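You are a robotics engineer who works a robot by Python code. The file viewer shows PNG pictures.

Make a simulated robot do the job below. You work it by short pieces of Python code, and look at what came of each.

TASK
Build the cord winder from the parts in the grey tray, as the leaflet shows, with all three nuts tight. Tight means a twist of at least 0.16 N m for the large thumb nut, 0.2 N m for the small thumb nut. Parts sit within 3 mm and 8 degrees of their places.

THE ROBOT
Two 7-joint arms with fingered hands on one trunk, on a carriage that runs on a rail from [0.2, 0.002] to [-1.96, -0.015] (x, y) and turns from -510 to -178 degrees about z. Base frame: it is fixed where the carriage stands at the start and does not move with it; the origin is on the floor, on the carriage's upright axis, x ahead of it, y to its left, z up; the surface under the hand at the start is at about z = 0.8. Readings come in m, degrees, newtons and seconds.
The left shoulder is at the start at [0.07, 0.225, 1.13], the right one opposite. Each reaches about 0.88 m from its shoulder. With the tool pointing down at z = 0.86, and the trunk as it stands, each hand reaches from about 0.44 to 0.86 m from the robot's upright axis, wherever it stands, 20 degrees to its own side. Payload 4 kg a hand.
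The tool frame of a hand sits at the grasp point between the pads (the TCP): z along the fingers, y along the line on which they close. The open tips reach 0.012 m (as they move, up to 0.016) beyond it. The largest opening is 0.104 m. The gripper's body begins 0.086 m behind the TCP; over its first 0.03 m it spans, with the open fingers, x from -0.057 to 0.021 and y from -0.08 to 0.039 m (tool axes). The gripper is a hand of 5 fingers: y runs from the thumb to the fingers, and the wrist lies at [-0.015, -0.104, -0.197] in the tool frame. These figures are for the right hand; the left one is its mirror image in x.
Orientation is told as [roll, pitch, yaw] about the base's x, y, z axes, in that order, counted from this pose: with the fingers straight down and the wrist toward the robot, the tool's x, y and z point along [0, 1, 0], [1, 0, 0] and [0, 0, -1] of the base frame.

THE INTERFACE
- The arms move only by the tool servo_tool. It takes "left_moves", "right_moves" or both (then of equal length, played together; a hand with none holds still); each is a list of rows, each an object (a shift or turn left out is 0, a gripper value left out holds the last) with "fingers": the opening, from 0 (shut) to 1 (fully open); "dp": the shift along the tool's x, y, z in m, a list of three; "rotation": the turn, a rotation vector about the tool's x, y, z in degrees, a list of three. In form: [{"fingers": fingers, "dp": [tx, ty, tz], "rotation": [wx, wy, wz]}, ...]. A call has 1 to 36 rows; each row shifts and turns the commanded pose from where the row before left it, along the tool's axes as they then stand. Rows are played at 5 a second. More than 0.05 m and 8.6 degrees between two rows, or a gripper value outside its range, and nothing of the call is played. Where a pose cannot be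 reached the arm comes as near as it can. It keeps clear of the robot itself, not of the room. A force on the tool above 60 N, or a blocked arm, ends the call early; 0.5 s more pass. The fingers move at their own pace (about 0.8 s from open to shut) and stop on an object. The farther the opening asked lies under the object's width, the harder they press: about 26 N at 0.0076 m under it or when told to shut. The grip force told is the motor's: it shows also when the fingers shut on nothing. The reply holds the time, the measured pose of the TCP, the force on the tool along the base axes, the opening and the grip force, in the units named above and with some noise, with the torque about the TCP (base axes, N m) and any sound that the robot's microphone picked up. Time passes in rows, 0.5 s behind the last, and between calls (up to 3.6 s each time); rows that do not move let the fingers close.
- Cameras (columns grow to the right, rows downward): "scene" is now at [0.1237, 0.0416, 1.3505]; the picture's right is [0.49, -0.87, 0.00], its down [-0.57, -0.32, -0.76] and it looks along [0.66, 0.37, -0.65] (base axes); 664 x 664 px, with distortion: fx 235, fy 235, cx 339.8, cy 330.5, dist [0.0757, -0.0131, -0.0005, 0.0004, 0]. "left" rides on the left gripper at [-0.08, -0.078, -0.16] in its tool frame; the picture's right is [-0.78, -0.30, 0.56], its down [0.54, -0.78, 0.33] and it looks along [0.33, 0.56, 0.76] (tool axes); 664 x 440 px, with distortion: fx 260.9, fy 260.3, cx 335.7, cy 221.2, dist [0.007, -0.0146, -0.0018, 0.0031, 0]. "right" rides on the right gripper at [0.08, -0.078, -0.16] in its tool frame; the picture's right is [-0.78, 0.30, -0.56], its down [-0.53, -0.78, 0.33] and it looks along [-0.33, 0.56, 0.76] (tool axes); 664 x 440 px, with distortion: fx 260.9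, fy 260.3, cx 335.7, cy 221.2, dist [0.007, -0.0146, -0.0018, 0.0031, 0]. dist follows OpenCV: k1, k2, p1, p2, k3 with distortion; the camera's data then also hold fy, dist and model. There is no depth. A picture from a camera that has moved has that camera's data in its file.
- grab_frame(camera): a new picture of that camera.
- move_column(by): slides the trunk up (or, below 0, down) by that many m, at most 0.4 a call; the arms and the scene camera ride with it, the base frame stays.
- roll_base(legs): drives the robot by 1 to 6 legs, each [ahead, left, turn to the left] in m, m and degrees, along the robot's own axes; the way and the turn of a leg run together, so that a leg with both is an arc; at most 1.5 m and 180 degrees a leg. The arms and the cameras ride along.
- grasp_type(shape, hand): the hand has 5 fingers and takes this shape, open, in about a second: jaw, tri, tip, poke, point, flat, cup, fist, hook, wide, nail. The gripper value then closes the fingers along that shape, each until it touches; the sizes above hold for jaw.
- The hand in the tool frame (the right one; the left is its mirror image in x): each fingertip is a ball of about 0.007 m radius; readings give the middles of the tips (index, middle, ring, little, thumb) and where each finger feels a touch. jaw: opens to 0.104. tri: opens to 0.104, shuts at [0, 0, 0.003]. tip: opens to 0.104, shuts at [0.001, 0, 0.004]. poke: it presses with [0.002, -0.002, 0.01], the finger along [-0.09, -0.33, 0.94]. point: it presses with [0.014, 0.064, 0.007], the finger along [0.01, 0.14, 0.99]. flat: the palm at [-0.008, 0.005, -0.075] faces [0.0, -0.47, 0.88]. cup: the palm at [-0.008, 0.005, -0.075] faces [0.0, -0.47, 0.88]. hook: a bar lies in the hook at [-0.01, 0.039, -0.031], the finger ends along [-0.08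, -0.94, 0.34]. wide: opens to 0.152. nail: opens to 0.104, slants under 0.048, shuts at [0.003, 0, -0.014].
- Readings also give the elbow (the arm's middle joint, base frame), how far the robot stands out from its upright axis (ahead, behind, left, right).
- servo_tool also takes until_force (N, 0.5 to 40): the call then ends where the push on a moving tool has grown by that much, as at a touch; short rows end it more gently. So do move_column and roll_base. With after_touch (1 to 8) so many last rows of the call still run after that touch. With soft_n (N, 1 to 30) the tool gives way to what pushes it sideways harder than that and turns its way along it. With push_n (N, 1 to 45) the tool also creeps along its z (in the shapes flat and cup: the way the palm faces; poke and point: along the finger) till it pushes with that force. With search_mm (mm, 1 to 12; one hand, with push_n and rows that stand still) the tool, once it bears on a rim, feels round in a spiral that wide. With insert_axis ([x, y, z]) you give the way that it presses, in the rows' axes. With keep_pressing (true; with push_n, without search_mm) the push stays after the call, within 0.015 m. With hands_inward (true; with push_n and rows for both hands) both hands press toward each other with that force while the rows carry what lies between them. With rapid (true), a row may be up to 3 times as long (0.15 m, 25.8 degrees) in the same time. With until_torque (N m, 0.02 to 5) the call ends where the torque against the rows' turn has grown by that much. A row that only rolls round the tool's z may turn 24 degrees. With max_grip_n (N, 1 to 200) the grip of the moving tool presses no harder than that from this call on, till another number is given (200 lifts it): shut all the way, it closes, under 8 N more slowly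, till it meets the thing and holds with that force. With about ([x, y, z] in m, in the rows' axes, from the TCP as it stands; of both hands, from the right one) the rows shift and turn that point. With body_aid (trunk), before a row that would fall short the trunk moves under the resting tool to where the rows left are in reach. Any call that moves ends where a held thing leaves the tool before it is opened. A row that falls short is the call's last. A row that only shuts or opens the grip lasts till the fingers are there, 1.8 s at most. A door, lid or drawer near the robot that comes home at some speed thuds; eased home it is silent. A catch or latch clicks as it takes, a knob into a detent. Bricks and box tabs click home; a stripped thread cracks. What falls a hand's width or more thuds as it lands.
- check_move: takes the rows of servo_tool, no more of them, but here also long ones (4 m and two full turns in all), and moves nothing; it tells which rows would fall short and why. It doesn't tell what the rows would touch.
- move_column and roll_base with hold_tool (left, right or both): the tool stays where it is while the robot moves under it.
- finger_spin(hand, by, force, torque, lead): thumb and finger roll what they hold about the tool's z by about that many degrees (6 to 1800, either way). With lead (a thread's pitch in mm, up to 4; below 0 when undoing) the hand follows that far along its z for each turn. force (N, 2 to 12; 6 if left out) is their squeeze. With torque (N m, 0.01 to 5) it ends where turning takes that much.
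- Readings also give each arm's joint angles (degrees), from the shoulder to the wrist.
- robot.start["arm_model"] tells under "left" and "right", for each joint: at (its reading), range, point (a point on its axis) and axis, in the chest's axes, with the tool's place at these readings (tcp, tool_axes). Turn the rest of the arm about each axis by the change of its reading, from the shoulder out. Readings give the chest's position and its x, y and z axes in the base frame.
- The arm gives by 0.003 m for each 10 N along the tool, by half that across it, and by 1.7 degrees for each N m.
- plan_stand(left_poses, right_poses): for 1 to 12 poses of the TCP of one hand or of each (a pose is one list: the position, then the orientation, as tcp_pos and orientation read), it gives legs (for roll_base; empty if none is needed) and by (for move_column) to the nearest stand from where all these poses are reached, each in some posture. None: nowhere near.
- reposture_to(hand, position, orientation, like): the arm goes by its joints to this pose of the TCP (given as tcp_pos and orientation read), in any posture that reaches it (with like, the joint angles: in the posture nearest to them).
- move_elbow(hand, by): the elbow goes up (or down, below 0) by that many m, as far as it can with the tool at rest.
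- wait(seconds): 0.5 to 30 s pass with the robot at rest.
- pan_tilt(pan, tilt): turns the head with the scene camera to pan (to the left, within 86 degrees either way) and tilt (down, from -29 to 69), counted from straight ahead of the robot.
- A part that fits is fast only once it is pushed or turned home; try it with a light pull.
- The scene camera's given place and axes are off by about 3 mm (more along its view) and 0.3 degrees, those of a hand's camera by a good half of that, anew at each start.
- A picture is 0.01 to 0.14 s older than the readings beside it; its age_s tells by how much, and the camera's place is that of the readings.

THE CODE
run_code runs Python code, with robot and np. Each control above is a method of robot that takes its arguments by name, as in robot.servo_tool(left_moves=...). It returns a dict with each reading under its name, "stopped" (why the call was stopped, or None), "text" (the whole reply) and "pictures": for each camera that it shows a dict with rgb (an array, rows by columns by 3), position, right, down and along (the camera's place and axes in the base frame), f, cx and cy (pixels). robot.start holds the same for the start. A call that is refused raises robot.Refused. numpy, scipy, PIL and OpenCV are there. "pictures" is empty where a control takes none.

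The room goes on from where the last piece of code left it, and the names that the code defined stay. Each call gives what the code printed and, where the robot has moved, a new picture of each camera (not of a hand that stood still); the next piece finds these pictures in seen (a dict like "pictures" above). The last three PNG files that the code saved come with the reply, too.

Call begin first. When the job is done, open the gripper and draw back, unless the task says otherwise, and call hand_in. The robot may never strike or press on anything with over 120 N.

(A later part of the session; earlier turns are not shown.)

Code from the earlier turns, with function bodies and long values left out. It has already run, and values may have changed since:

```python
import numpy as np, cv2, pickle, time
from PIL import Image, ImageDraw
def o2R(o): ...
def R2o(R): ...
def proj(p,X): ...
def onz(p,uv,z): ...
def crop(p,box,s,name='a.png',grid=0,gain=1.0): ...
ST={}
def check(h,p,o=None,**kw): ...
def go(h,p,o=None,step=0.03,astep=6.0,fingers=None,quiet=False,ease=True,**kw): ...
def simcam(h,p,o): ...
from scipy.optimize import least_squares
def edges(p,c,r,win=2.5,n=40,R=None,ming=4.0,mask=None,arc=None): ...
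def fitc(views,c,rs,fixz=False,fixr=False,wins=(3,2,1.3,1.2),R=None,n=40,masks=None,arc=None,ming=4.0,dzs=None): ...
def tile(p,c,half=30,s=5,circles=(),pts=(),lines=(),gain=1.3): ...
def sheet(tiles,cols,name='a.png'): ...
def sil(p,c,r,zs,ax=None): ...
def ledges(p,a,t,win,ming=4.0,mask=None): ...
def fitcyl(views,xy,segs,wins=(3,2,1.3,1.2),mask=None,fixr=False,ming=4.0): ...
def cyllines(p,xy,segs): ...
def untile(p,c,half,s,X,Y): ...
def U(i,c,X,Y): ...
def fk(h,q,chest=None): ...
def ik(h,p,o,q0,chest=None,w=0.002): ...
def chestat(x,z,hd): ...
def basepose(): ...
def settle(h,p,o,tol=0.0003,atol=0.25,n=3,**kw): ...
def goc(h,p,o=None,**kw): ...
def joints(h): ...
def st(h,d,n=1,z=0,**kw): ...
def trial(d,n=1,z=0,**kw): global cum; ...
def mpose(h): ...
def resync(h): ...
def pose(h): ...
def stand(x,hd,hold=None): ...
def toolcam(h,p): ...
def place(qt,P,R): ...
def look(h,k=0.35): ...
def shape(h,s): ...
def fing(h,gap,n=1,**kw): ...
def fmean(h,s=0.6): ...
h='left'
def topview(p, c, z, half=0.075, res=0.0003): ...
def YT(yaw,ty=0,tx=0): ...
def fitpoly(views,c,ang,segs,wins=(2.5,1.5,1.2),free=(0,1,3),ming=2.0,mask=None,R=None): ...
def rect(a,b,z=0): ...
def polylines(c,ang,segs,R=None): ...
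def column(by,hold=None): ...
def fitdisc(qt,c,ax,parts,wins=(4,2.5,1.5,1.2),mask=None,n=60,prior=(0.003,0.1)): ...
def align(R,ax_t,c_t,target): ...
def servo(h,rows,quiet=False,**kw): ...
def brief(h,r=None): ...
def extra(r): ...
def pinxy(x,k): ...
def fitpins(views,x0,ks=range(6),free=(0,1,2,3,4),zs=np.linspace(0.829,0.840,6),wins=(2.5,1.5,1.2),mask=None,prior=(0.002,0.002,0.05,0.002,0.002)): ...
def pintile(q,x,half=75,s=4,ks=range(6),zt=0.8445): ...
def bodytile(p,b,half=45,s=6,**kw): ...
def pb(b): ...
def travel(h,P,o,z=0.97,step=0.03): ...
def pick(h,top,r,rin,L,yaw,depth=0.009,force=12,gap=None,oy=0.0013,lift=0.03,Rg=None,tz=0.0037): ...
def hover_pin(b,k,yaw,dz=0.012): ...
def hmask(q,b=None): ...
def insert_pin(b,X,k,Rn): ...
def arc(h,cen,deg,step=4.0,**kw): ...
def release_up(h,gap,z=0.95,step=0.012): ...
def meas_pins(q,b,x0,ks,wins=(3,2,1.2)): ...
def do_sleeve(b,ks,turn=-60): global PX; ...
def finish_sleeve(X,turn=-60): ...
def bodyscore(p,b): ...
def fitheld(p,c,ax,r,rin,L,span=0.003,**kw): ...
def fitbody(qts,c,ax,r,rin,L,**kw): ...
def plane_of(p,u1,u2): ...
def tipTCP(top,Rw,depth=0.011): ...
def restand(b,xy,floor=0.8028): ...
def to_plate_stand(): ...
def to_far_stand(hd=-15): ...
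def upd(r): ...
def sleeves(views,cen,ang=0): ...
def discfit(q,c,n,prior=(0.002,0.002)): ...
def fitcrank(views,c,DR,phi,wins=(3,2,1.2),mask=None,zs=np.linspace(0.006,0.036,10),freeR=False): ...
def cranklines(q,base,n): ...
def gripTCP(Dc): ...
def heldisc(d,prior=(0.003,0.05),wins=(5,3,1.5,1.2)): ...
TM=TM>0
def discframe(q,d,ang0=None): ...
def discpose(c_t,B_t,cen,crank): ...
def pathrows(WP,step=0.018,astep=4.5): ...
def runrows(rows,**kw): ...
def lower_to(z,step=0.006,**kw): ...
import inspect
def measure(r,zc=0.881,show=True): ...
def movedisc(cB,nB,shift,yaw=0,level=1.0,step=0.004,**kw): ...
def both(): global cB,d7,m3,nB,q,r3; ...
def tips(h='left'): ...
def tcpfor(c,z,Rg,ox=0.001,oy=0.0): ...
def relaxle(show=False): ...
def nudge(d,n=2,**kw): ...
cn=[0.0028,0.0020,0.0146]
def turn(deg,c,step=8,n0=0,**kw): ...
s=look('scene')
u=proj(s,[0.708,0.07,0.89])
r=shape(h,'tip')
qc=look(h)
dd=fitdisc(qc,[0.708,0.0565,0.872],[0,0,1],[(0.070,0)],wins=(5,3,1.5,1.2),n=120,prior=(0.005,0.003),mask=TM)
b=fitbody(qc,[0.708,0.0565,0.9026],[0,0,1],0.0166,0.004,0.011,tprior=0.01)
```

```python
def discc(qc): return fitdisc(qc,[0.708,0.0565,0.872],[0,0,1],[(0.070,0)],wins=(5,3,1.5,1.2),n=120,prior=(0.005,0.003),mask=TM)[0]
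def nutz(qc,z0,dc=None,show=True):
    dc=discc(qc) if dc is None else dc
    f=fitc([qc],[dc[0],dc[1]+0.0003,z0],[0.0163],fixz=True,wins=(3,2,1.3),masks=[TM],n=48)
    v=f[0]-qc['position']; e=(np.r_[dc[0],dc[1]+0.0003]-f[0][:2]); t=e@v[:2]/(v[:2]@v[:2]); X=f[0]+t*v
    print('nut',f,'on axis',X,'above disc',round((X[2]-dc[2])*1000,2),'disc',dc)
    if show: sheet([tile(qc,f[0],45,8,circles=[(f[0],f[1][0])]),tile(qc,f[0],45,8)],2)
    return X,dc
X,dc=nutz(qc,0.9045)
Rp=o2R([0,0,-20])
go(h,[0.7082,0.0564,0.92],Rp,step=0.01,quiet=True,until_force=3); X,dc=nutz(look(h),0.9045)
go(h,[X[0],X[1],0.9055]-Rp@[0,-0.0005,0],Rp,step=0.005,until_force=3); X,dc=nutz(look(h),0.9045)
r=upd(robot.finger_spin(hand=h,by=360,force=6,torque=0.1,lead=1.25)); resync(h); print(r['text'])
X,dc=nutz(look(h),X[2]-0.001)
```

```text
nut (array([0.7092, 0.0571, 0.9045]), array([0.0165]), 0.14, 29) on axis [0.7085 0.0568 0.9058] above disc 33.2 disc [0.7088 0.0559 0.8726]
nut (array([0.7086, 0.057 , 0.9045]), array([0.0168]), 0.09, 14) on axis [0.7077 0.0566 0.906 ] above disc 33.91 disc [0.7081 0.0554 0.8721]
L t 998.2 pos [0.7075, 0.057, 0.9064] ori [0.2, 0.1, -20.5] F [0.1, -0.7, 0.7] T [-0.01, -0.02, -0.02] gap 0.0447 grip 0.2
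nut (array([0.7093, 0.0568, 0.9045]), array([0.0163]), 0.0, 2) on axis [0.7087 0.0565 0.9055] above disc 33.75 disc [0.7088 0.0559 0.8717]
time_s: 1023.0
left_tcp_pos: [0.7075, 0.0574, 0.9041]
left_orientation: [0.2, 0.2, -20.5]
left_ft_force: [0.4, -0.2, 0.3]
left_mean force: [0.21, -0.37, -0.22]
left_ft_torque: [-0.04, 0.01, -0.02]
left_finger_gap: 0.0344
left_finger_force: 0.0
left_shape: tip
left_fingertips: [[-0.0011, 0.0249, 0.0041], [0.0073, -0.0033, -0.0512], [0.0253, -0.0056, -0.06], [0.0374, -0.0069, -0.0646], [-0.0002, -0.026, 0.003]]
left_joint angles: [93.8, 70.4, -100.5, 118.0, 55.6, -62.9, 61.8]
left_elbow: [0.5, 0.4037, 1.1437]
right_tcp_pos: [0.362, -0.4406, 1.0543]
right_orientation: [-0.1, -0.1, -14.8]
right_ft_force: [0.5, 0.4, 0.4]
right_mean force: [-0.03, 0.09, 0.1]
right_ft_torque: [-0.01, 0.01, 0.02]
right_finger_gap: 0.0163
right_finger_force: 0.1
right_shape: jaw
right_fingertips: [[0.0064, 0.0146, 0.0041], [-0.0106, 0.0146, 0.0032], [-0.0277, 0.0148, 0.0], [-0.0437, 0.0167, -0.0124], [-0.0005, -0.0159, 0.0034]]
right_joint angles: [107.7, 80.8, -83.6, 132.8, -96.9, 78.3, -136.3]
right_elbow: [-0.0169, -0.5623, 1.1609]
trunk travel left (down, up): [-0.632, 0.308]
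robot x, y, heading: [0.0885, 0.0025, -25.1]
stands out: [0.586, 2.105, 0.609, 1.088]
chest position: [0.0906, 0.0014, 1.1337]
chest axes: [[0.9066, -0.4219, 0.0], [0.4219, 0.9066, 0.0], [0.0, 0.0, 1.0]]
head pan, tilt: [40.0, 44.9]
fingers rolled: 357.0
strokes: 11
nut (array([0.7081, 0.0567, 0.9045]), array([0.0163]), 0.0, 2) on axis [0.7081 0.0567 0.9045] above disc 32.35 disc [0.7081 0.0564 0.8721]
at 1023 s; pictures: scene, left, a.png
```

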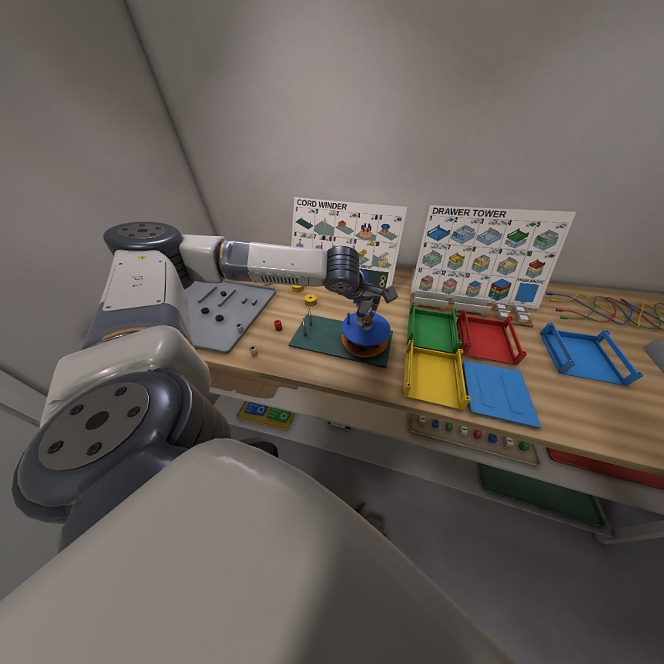

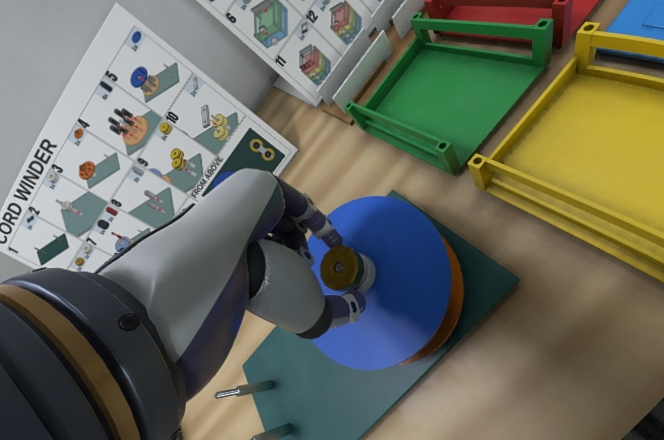

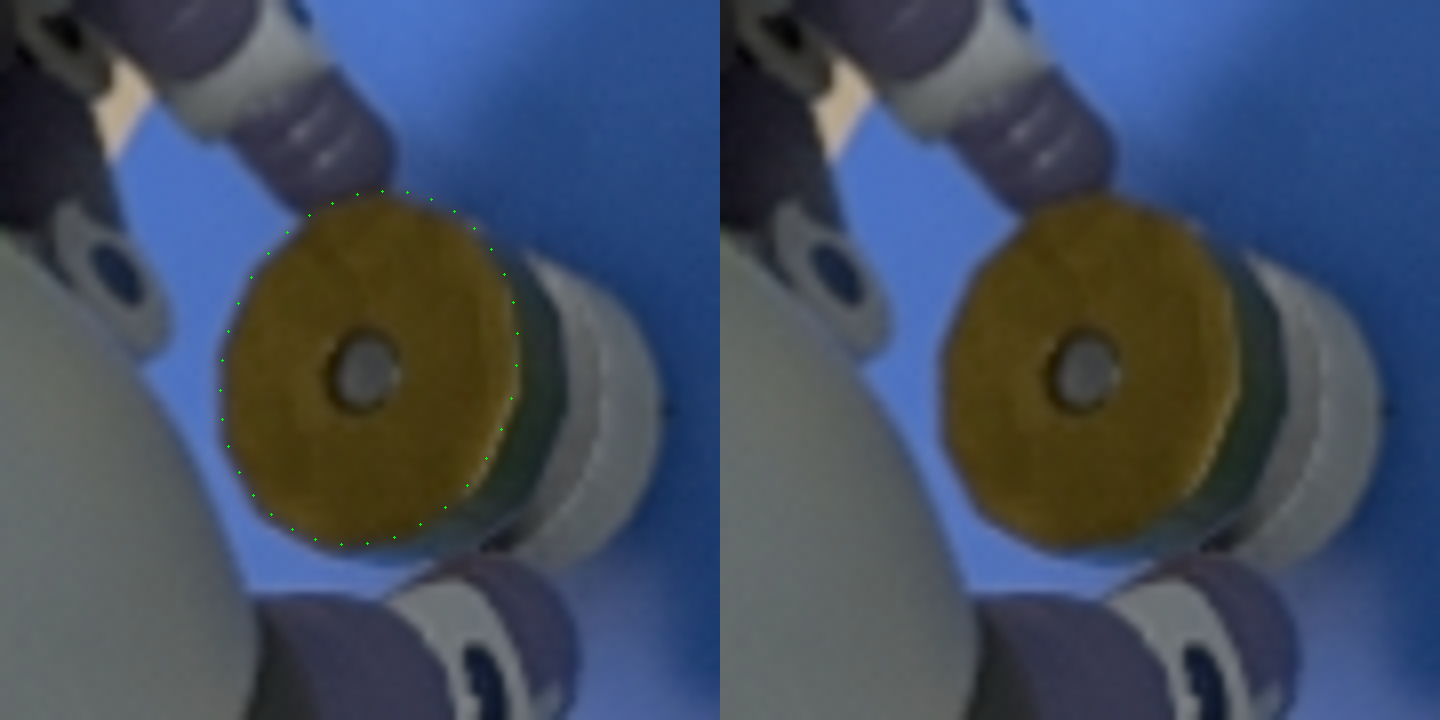

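```python
def nutz(qc,z0,dc=None,show=True):
    dc=discc(qc) if dc is None else dc
    f=fitc([qc],[dc[0],dc[1]+0.0003,z0],[0.0163],fixz=True,wins=(3,2,1.3),n=48)
    v=f[0]-qc['position']; e=(np.r_[dc[0],dc[1]+0.0003]-f[0][:2]); t=e@v[:2]/(v[:2]@v[:2]); X=f[0]+t*v
    print('nut',f,'on axis',X,'above disc',round((X[2]-dc[2])*1000,2),'disc',dc)
    if show: sheet([tile(qc,f[0],45,8,circles=[(f[0],f[1][0])]),tile(qc,f[0],45,8)],2)
    return X,dc
def spin(by,force=6,torque=0.1,lead=1.25):
    kw={} if lead is None else {'lead':lead}
    r=upd(robot.finger_spin(hand=h,by=by,force=force,torque=torque,**kw)); resync(h); brief(h); extra(r); return r
X,dc=nutz(look(h),0.9043)
spin(900); X,dc=nutz(look(h),X[2]-0.003)
```

```text
nut (array([0.7077, 0.0573, 0.9043]), array([0.0166]), 0.11, 50) on axis [0.7078 0.0573 0.9042] above disc 32.12 disc [0.7081 0.0564 0.8721]
L t 1063.1 pos [0.7073, 0.0588, 0.9026] ori [0.0, 0.2, -20.3] F [0.2, 0.2, -0.5] T [0.01, 0.0, -0.02] gap 0.0311 grip 0.0
  > fingers rolled: 746.0
  > strokes: 19
  > stopped: the twist at the wrist rose to the torque asked for
nut (array([0.708 , 0.0579, 0.9012]), array([0.0166]), 0.11, 50) on axis [0.7077 0.0578 0.9018] above disc 29.09 disc [0.7079 0.0569 0.8727]
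at 1063 s; pictures: scene, left, a.png
```

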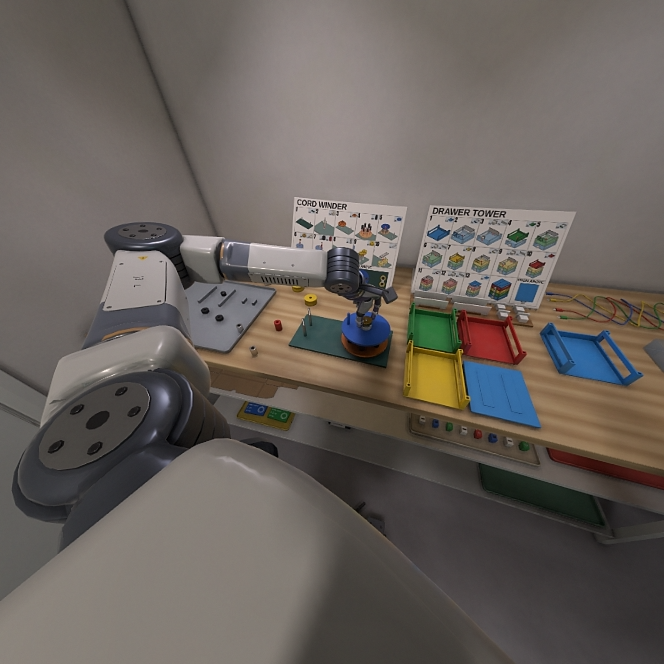

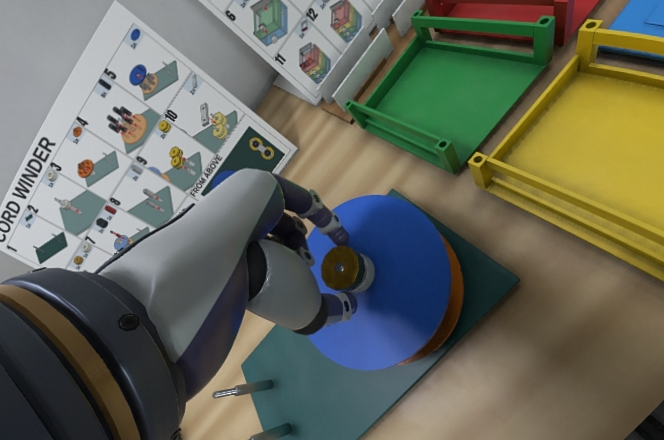

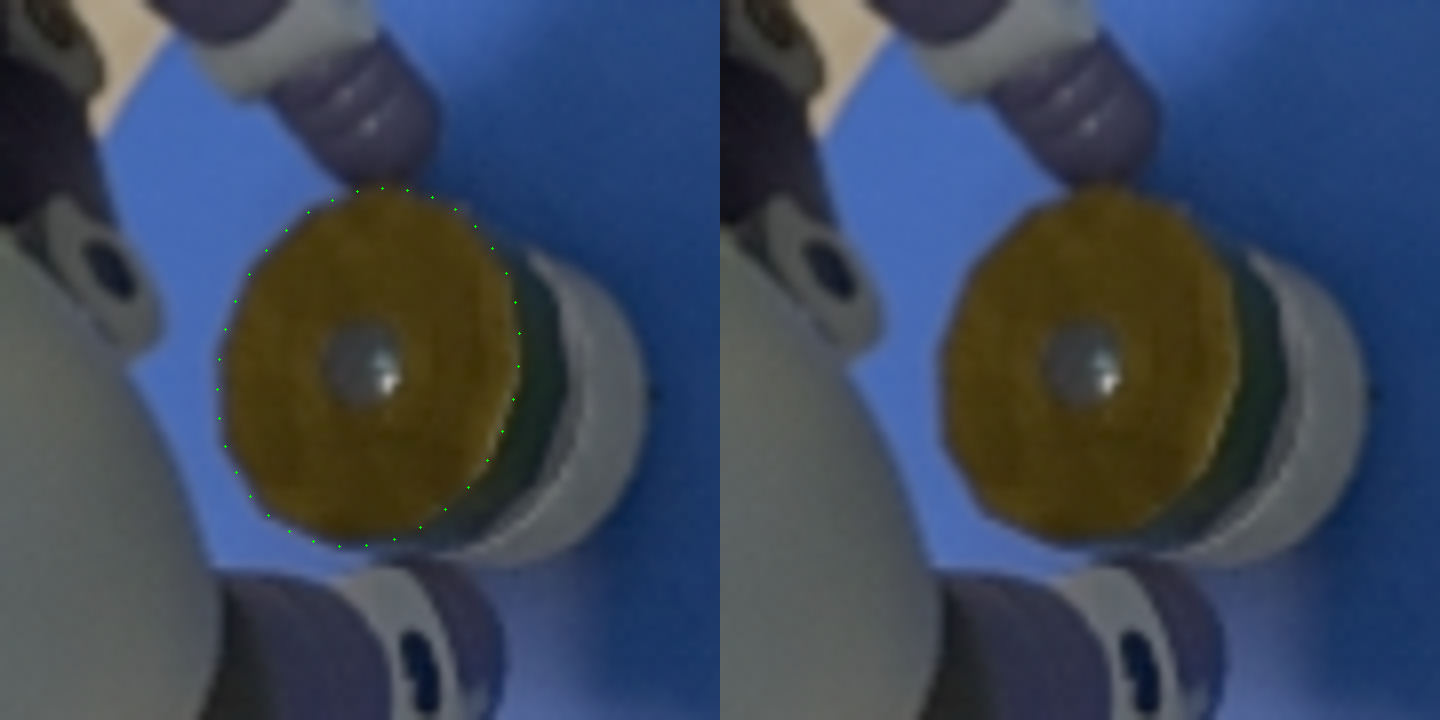

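```python
def tz(n=6):
    T=[];F=[]
    for i in range(n):
        r=upd(robot.wait(seconds=0.5)); T.append(r[h+'_ft_torque']); F.append(r[h+'_mean force'])
    return np.mean(T,0),np.std(T,0)[2],np.mean(F,0)
g1=robot.grab_frame(camera='left'); g2=robot.grab_frame(camera='left'); print(g1.get('left_ft_torque'),g2.get('left_ft_torque'))
def polyang(qc,c,r,N=12,arc=None):
    th,e,nr,g=edges(qc,c,r,2.0,144,None,3.0,None,arc)
    P=onz(qc,e,c[2])-c; rr=np.hypot(P[:,0],P[:,1]); a=np.arctan2(P[:,1],P[:,0])
    def f(x):
        Q_=P[:,:2]-x[:2]; aa=np.arctan2(Q_[:,1],Q_[:,0]); d=(aa-x[3])%(2*np.pi/N)-np.pi/N
        return (np.hypot(*Q_.T)*np.cos(d)-x[2])*1000
    best=min((least_squares(f,[0,0,r,a0],loss='soft_l1',f_scale=0.08,x_scale=[1e-3]*3+[0.1]) for a0 in np.linspace(0,2*np.pi/N,6,endpoint=False)),key=lambda s:s.cost)
    return round(np.degrees(best.x[3])%(360/N),1),round(best.x[2],4),round(float(np.median(np.abs(best.fun))),3)
def studs(qc,z=0.8585):
    return [fitcyl([qc],xy,[(0.005,0.815,0.855)],fixr=True,wins=(4,2,1.3))[0] for xy in ((0.7363,0.2404),(0.6888,0.2413))]
print('free',tz(8))
q0=look(h); X,dc=nutz(q0,0.9015); print(polyang(q0,X,0.0165))
P,R=pose(h); print(R.T@(X-P))
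```

```text
None None
free (array([0.0075, 0.0025, 0.0088]), np.float64(0.017633419974582357), array([ 0.0312, -0.0663, -0.0225]))
nut (array([0.7079, 0.0578, 0.9015]), array([0.0166]), 0.15, 50) on axis [0.7077 0.0578 0.9018] above disc 29.06 disc [0.708  0.0569 0.8727]
(np.float64(8.5), np.float64(0.0163), 0.086)
[-0.0008  0.0008  0.0008]
at 1067 s; pictures: scene, left, a.png
```

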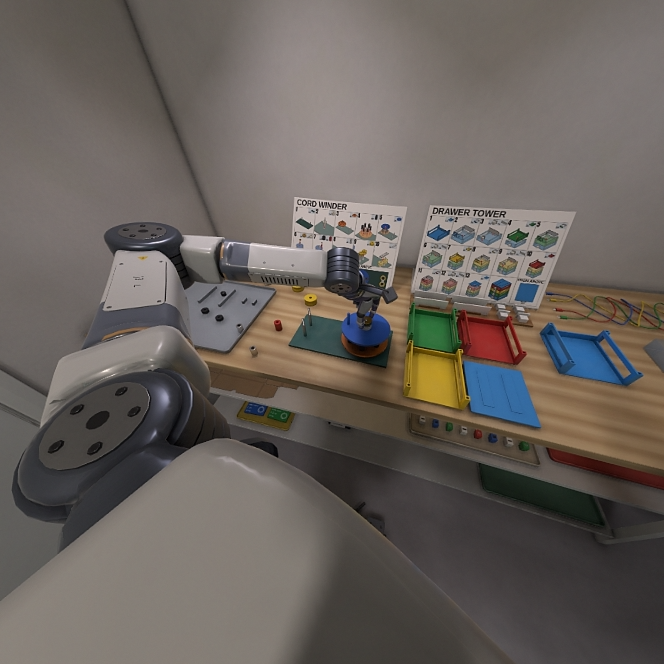

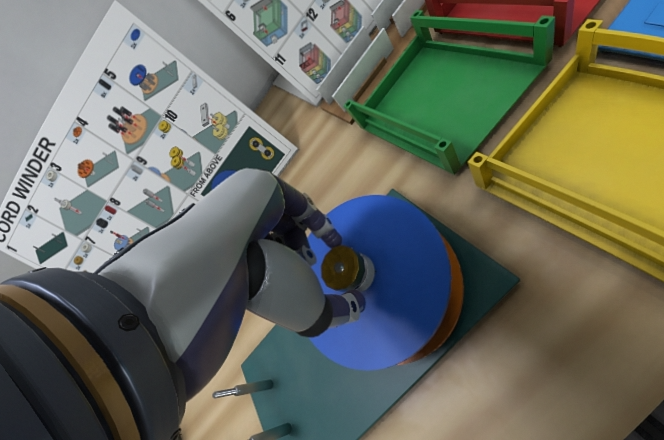

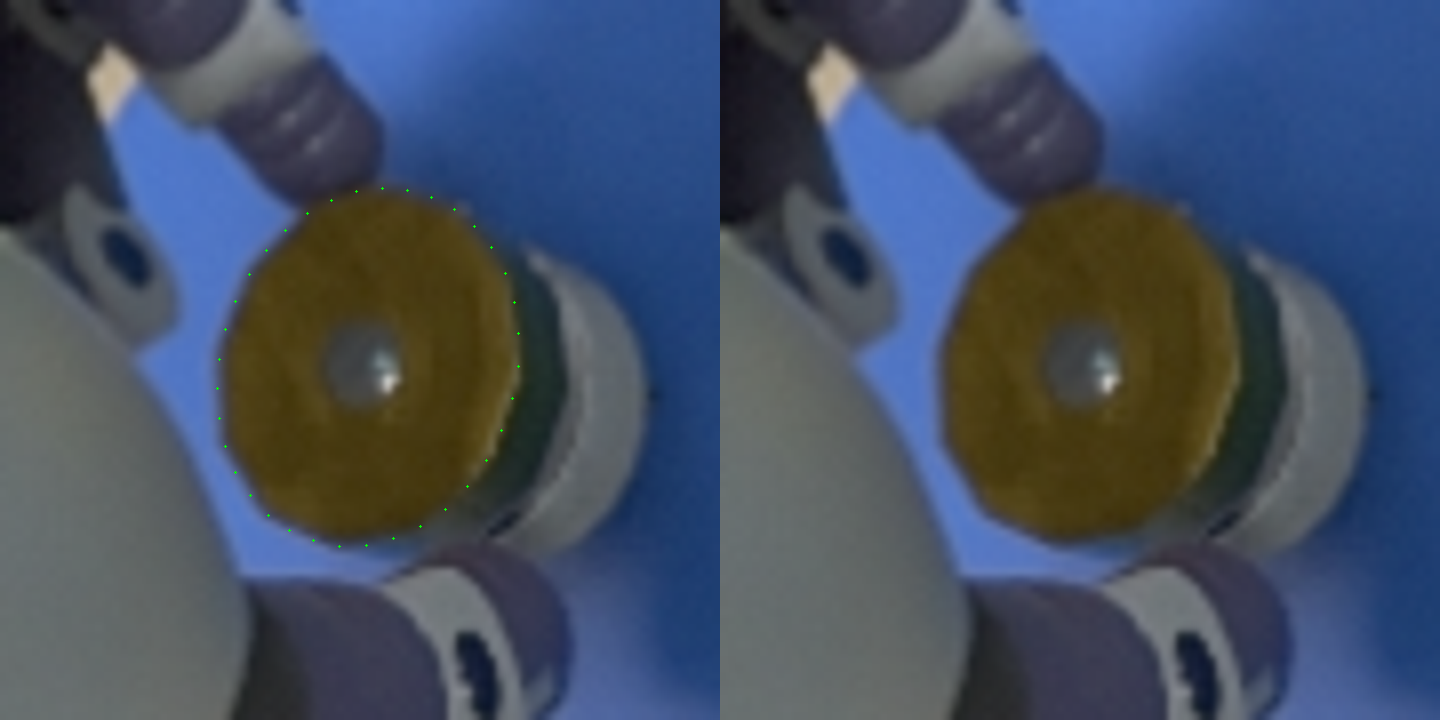

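```python
def platepx(s):
    # plate corner probe in the scene camera: front-left edge line
    return s['rgb'][300:370,280:400].astype(float)
def stepturn(c,step,nmax,target,z0,r=0.0165,N=12,cfun=None):
    out=[]
    for i in range(nmax):
        r_=servo(h,[{'rotation':[0,0,step/2]}]*2,quiet=True,about=[float(x) for x in c]); extra(r_)
        T,sd,F=tz(4); qc=look(h)
        f=fitc([qc],qc['tcp']+qc['Rt']@np.r_[c[:2],0]*[1,1,0]*1 if False else np.r_[(qc['tcp']+qc['Rt']@np.array(c))[:2],z0],[r],fixz=True,wins=(2,1.3),n=48)
        pa=polyang(qc,f[0],r,N)
        print(i,'yaw',round(R2o(qc['Rt'])[2],1),'Tz',T[2].round(3),'F',F.round(1),'nut',pa,f[0][:2],'grip',ST[h+'_finger_force'])
        out.append(T[2])
        if T[2]>target: break
    return out
s0=look('scene')
fing(h,0,1,max_grip_n=18,quiet=True); r=servo(h,[{}]*3); print(r.get('left_touch')); print(tz(4))
o=stepturn([-0.0006,0.0006,0.004],3,6,0.21,0.9015)
s1=look('scene')
sheet([tile(s0,[0.71,0.14,0.82],60,6),tile(s1,[0.71,0.14,0.82],60,6)],2,'b.png')
X,dc=nutz(look(h),0.9015)
```

```text
L t 1069.1 pos [0.7074, 0.0585, 0.9021] ori [0.0, 0.2, -20.4] F [-0.3, -0.9, 0.2] T [-0.01, 0.03, -0.02] gap 0.0247 grip 17.7
[[0.0013, 0.0165, 0.0041], None, None, None, [0.0003, -0.0166, 0.0029]]
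(array([ 0.    , -0.005 , -0.0625]), np.float64(0.008291561975888501), array([-0.015 , -0.715 , -0.1575]))
0 yaw -23.0 Tz -0.01 F [ 0.   0.6 -0. ] nut (np.float64(8.5), np.float64(0.0164), 0.127) [0.7076 0.0581] grip 18.0
1 yaw -26.0 Tz 0.092 F [1.1 1.9 0. ] nut (np.float64(8.5), np.float64(0.0164), 0.14) [0.7081 0.0578] grip 17.9
2 yaw -28.9 Tz 0.13 F [-1.1  2.  -0.1] nut (np.float64(5.3), np.float64(0.0162), 0.518) [0.7084 0.0575] grip 18.2
3 yaw -32.0 Tz 0.092 F [-3.1 -0.1 -0.2] nut (np.float64(7.8), np.float64(0.0163), 0.202) [0.7079 0.0583] grip 18.2
4 yaw -34.9 Tz 0.218 F [-0.2  0.9  1.7] nut (np.float64(3.5), np.float64(0.0163), 0.128) [0.706  0.0552] grip 18.1
nut (array([0.7059, 0.0553, 0.9015]), array([0.0164]), 0.16, 45) on axis [0.7068 0.0554 0.9002] above disc 29.13 disc [0.7068 0.0549 0.8711]
at 1086 s; pictures: scene, left, b.png, a.png
```

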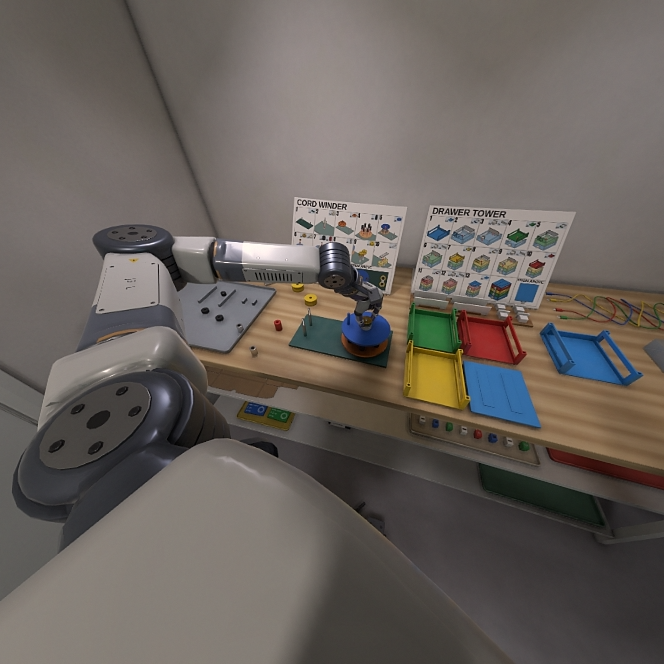

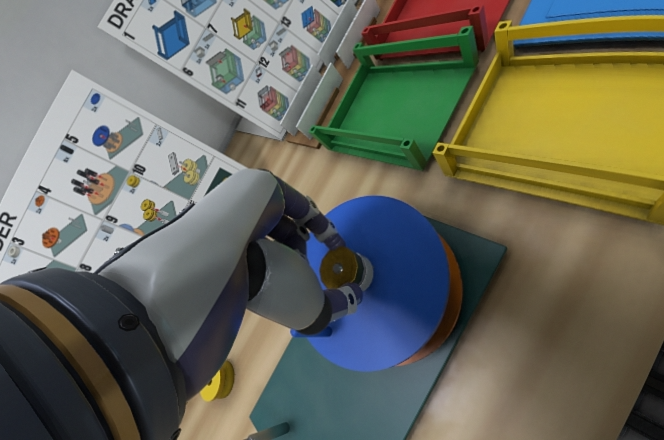

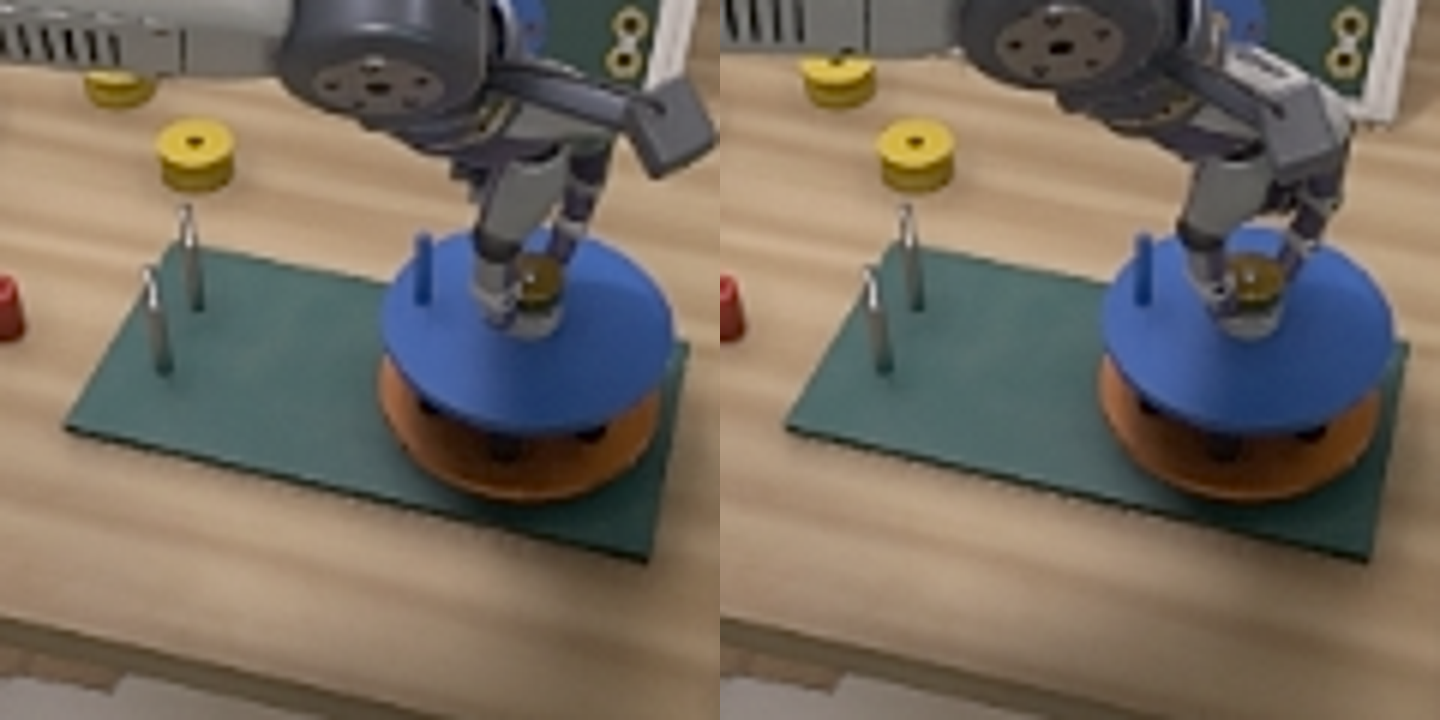

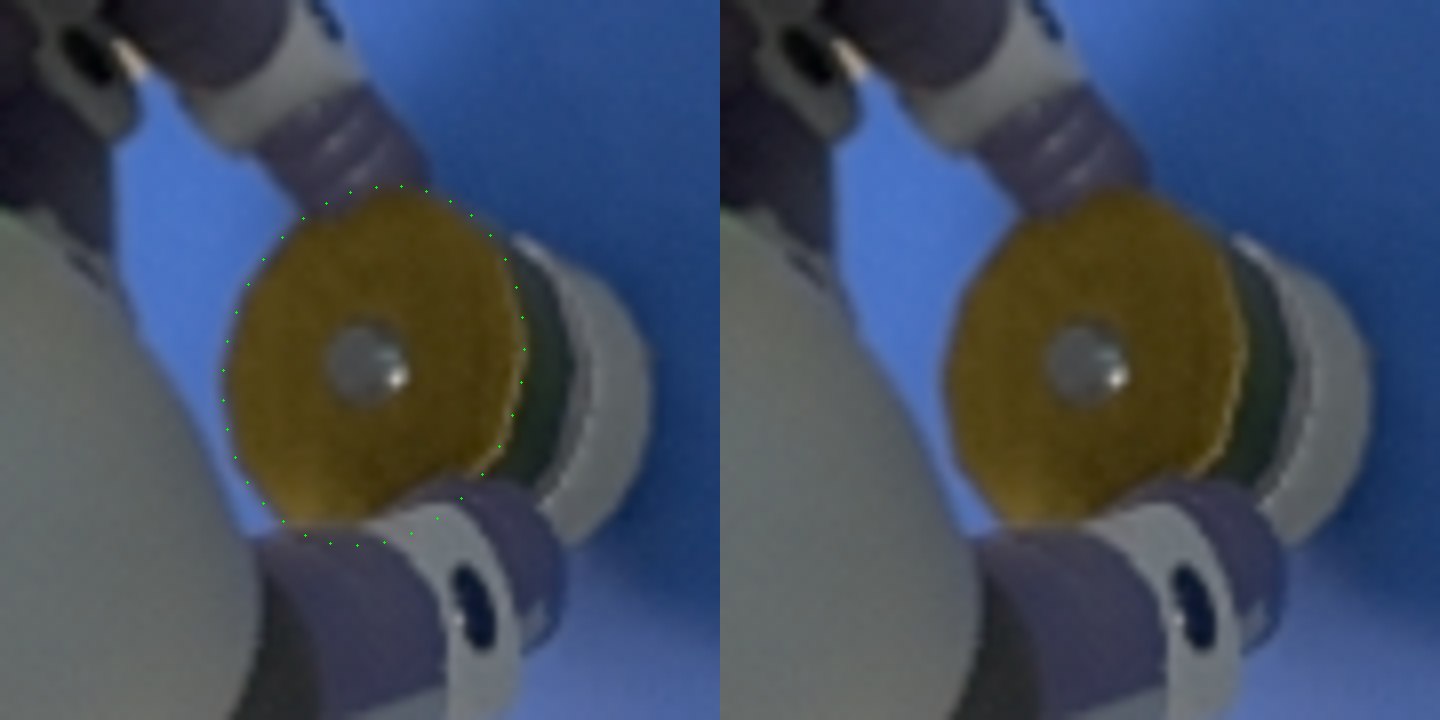

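```python
print(tz(8))
T=tz(1)
r_=servo(h,[{'rotation':[0,0,0.6]}]*2,quiet=True,about=[-0.0006,0.0006,0.004]); extra(r_); print(tz(8))
qc=look(h); X,dc=nutz(qc,0.9005); print(polyang(qc,X,0.0165))
```

```text
(array([-0.015 , -0.0275,  0.0937]), np.float64(0.02869560070812249), array([-0.4787,  0.6588,  1.3875]))
(array([ 0.0075, -0.0413,  0.0512]), np.float64(0.012686114456365276), array([0.5975, 0.81  , 0.265 ]))
nut (array([0.7081, 0.0582, 0.9005]), array([0.0167]), 0.13, 44) on axis [0.7073 0.0581 0.9016] above disc 29.04 disc [0.7074 0.0576 0.8726]
(np.float64(3.6), np.float64(0.0164), 0.106)
at 1095 s; pictures: scene, a.png
```

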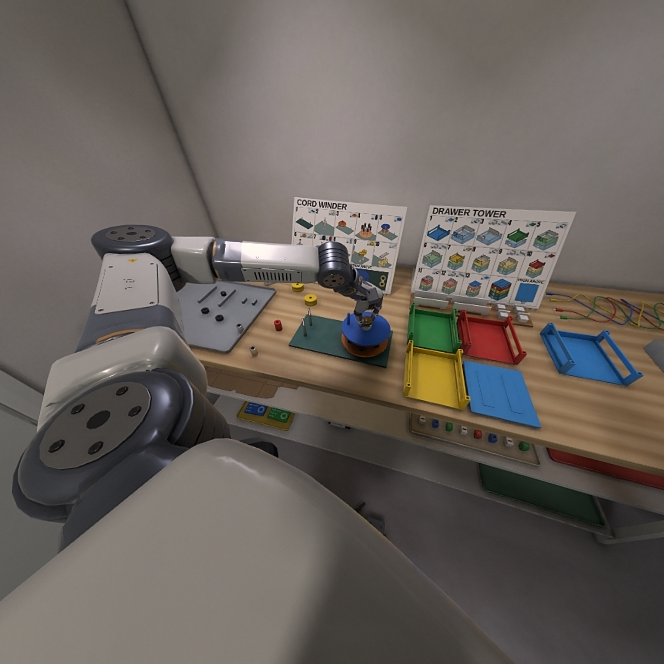

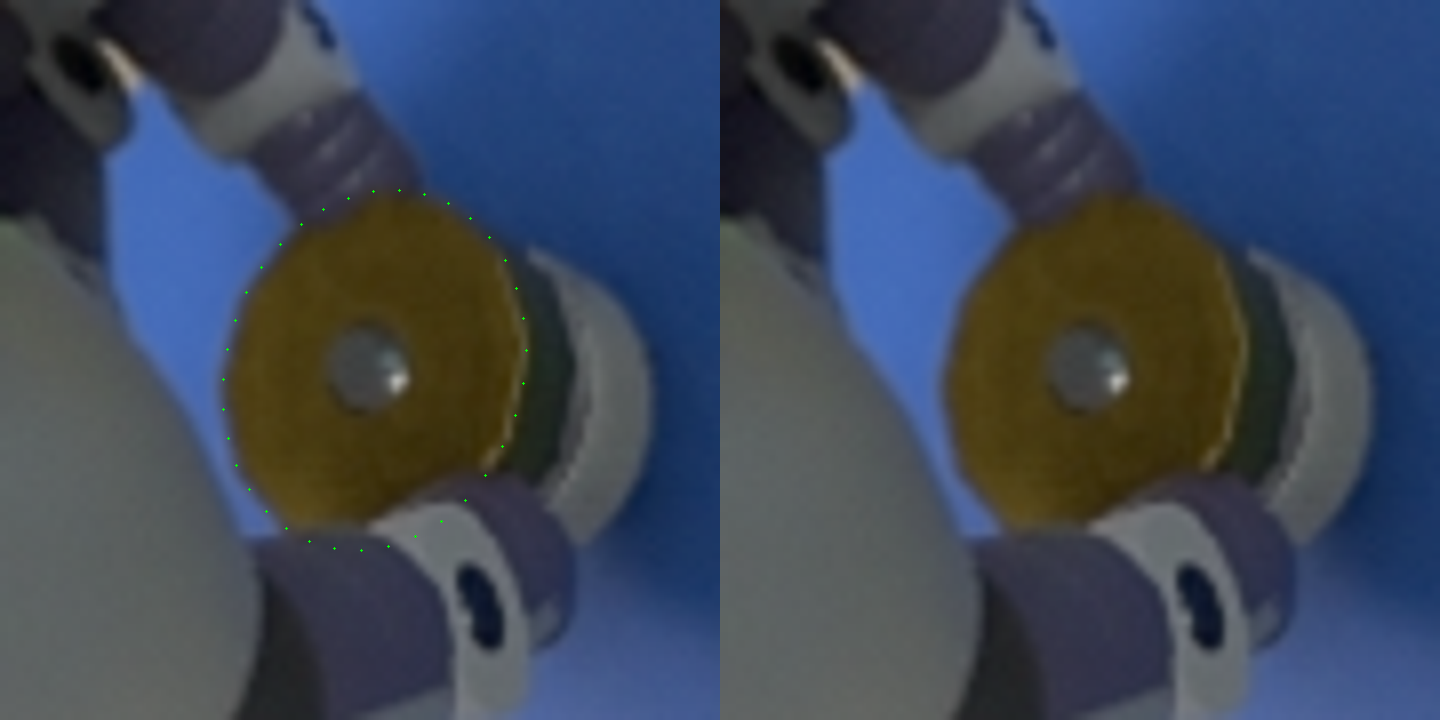

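```python
fing(h,0.038,1,quiet=True)
qc=look(h); X,dc=nutz(qc,0.9015,show=False); print(polyang(qc,X,0.0165))
Rp=o2R([0,0,-15]); go(h,[X[0],X[1],0.9015]-Rp@[0,-0.0003,0],Rp,step=0.005,until_force=3)
qc=look(h); X,dc=nutz(qc,0.9015,show=False); print(polyang(qc,X,0.0165))
r=spin(40,force=12,torque=0.23,lead=None)
qc=look(h); X,dc=nutz(qc,0.9015); print(polyang(qc,X,0.0165))
```

```text
nut (array([0.7076, 0.0584, 0.9015]), array([0.0166]), 0.14, 50) on axis [0.7075 0.0584 0.9016] above disc 29.09 disc [0.7075 0.0577 0.8725]
(np.float64(3.1), np.float64(0.0164), 0.103)
L t 1098.4 pos [0.7087, 0.0563, 0.9009] ori [0.0, -0.2, -15.3] F [-0.2, 0.6, -0.7] T [-0.04, 0.0, 0.01] gap 0.0392 grip 0.0
nut (array([0.7077, 0.0577, 0.9015]), array([0.0165]), 0.15, 50) on axis [0.7076 0.0577 0.9016] above disc 29.2 disc [0.7079 0.0569 0.8724]
(np.float64(1.7), np.float64(0.0163), 0.097)
L t 1117.0 pos [0.7068, 0.0521, 0.9002] ori [-0.1, -0.3, -16.6] F [-0.6, 0.6, -0.6] T [-0.01, -0.01, 0.0] gap 0.0506 grip 0.1
  > fingers rolled: 24.0
  > strokes: 2
  > stopped: the twist at the wrist rose to the torque asked for
nut (array([0.708 , 0.0566, 0.9015]), array([0.0165]), 0.13, 45) on axis [0.7081 0.0566 0.9014] above disc 29.27 disc [0.7083 0.0559 0.8721]
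(np.float64(3.4), np.float64(0.0164), 0.127)
at 1117 s; pictures: scene, left, a.png
```

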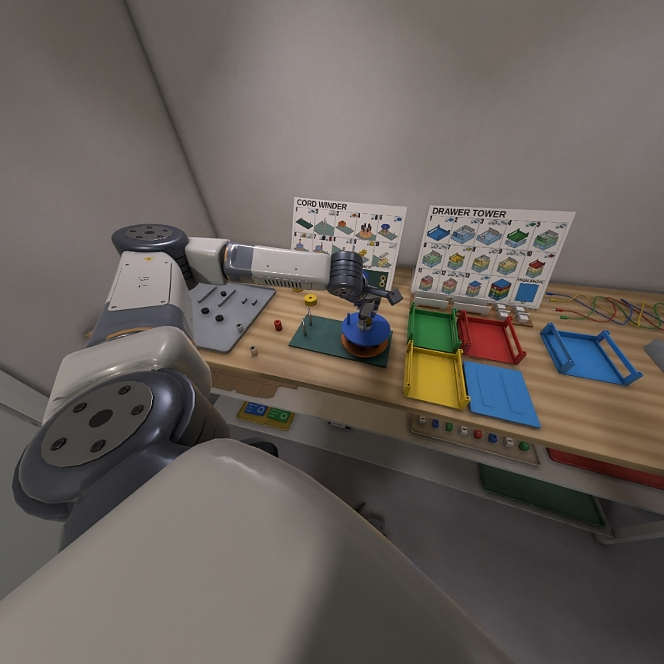

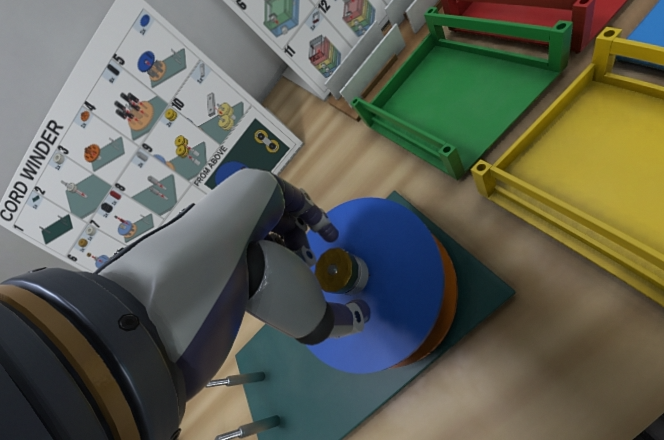

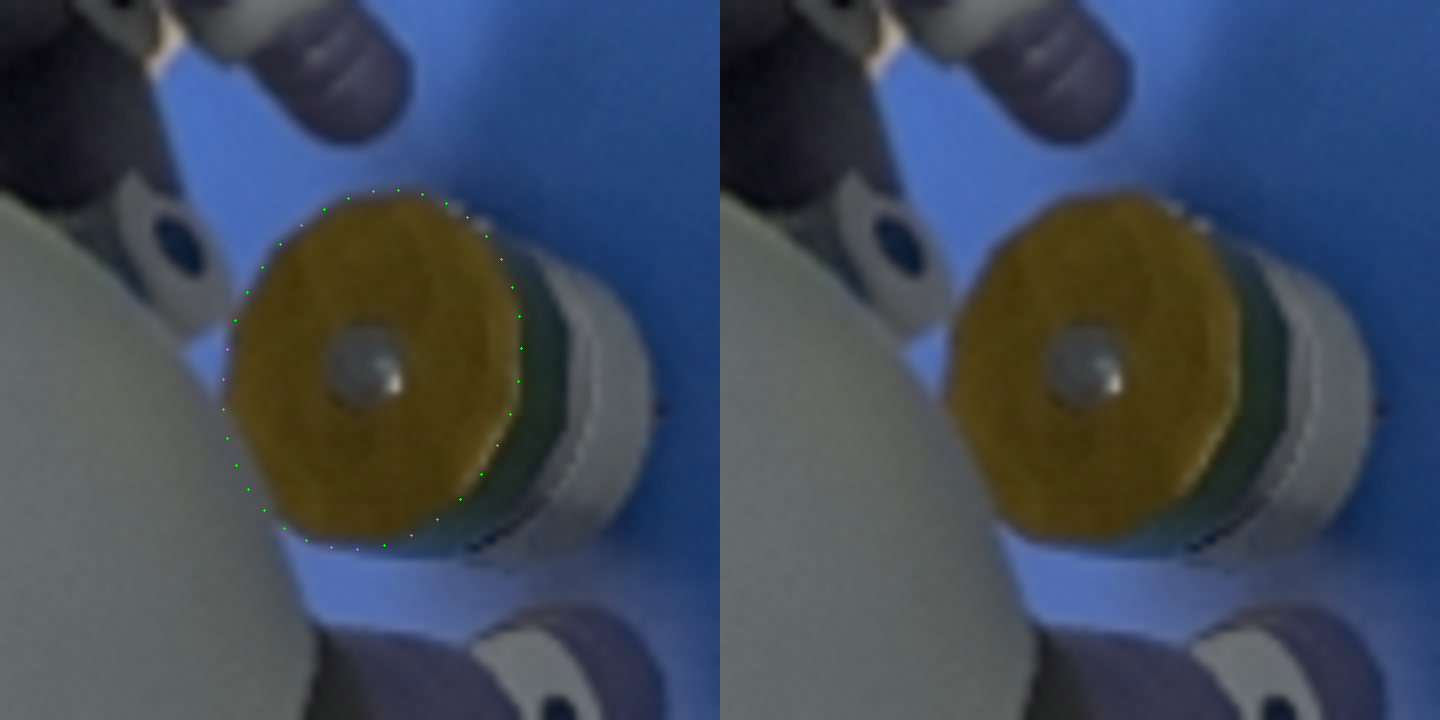

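```python
P,R=pose(h); go(h,P+[0,0,0.02],R,step=0.006,until_force=3,quiet=True); go(h,P+[0,0,0.07],R,step=0.015,quiet=True)
shape(h,'tri'); fing(h,0.04,1,quiet=True)
goc(h,[0.72,0.13,0.96],[0,0,0],quiet=True); va=look(h)
goc(h,[0.71,0.12,0.96],[0,0,-60],quiet=True); vb=look(h)
goc(h,[0.71,0.13,0.95],[0,-30,-70],quiet=True); vc=look(h); joints(h)
for P_,o_ in (([0.71,0.10,0.945],[0,-45,-70]),([0.71,0.10,0.945],[-20,-45,-70]),([0.71,0.10,0.945],[20,-45,-70])):
    sc=simcam(h,P_,o_); print(o_,sc['position'],proj(sc,[0.708,0.0565,0.89]),check(h,P_,o_)[:200])
sheet([tile(p,[0.708,0.0565,0.89],30,8) for p in (va,vb,vc)],3)
```

```text
j [85.8, 92.9, -97.2, 104.0, 152.7, -34.1, -75.4] elbow [0.3964, 0.4834, 1.1306] out [0.548, 2.105, 0.622, 1.088]
[0, -45, -70] [0.5773 0.2308 1.003 ] [400.5393 285.5076] left hand would fall short: row 1, 2 (row 1: joint 5 at its end (1 is at the shoulder); short by 0.005 m and 2.0 degrees; another posture of the arm reaches the last pose; with body_aid the robot look
[-20, -45, -70] [0.6289 0.2629 1.0155] [378.8334 297.5732] left hand would fall short: row 2, 3 (row 2: joint 5 at its end (1 is at the shoulder); short by 0.01 m and 8.0 degrees; another posture of the arm reaches the last pose; with body_aid the robot looks
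[20, -45, -70] [0.5393 0.1891 0.9768] [418.988  271.7773] left hand would fall short: row 3 (row 3: joint 3, 5 at its end (1 is at the shoulder); short by 0.008 m and 6.0 degrees; another posture of the arm reaches the last pose; with body_aid the robot look
at 1130 s; pictures: scene, left, a.png
```

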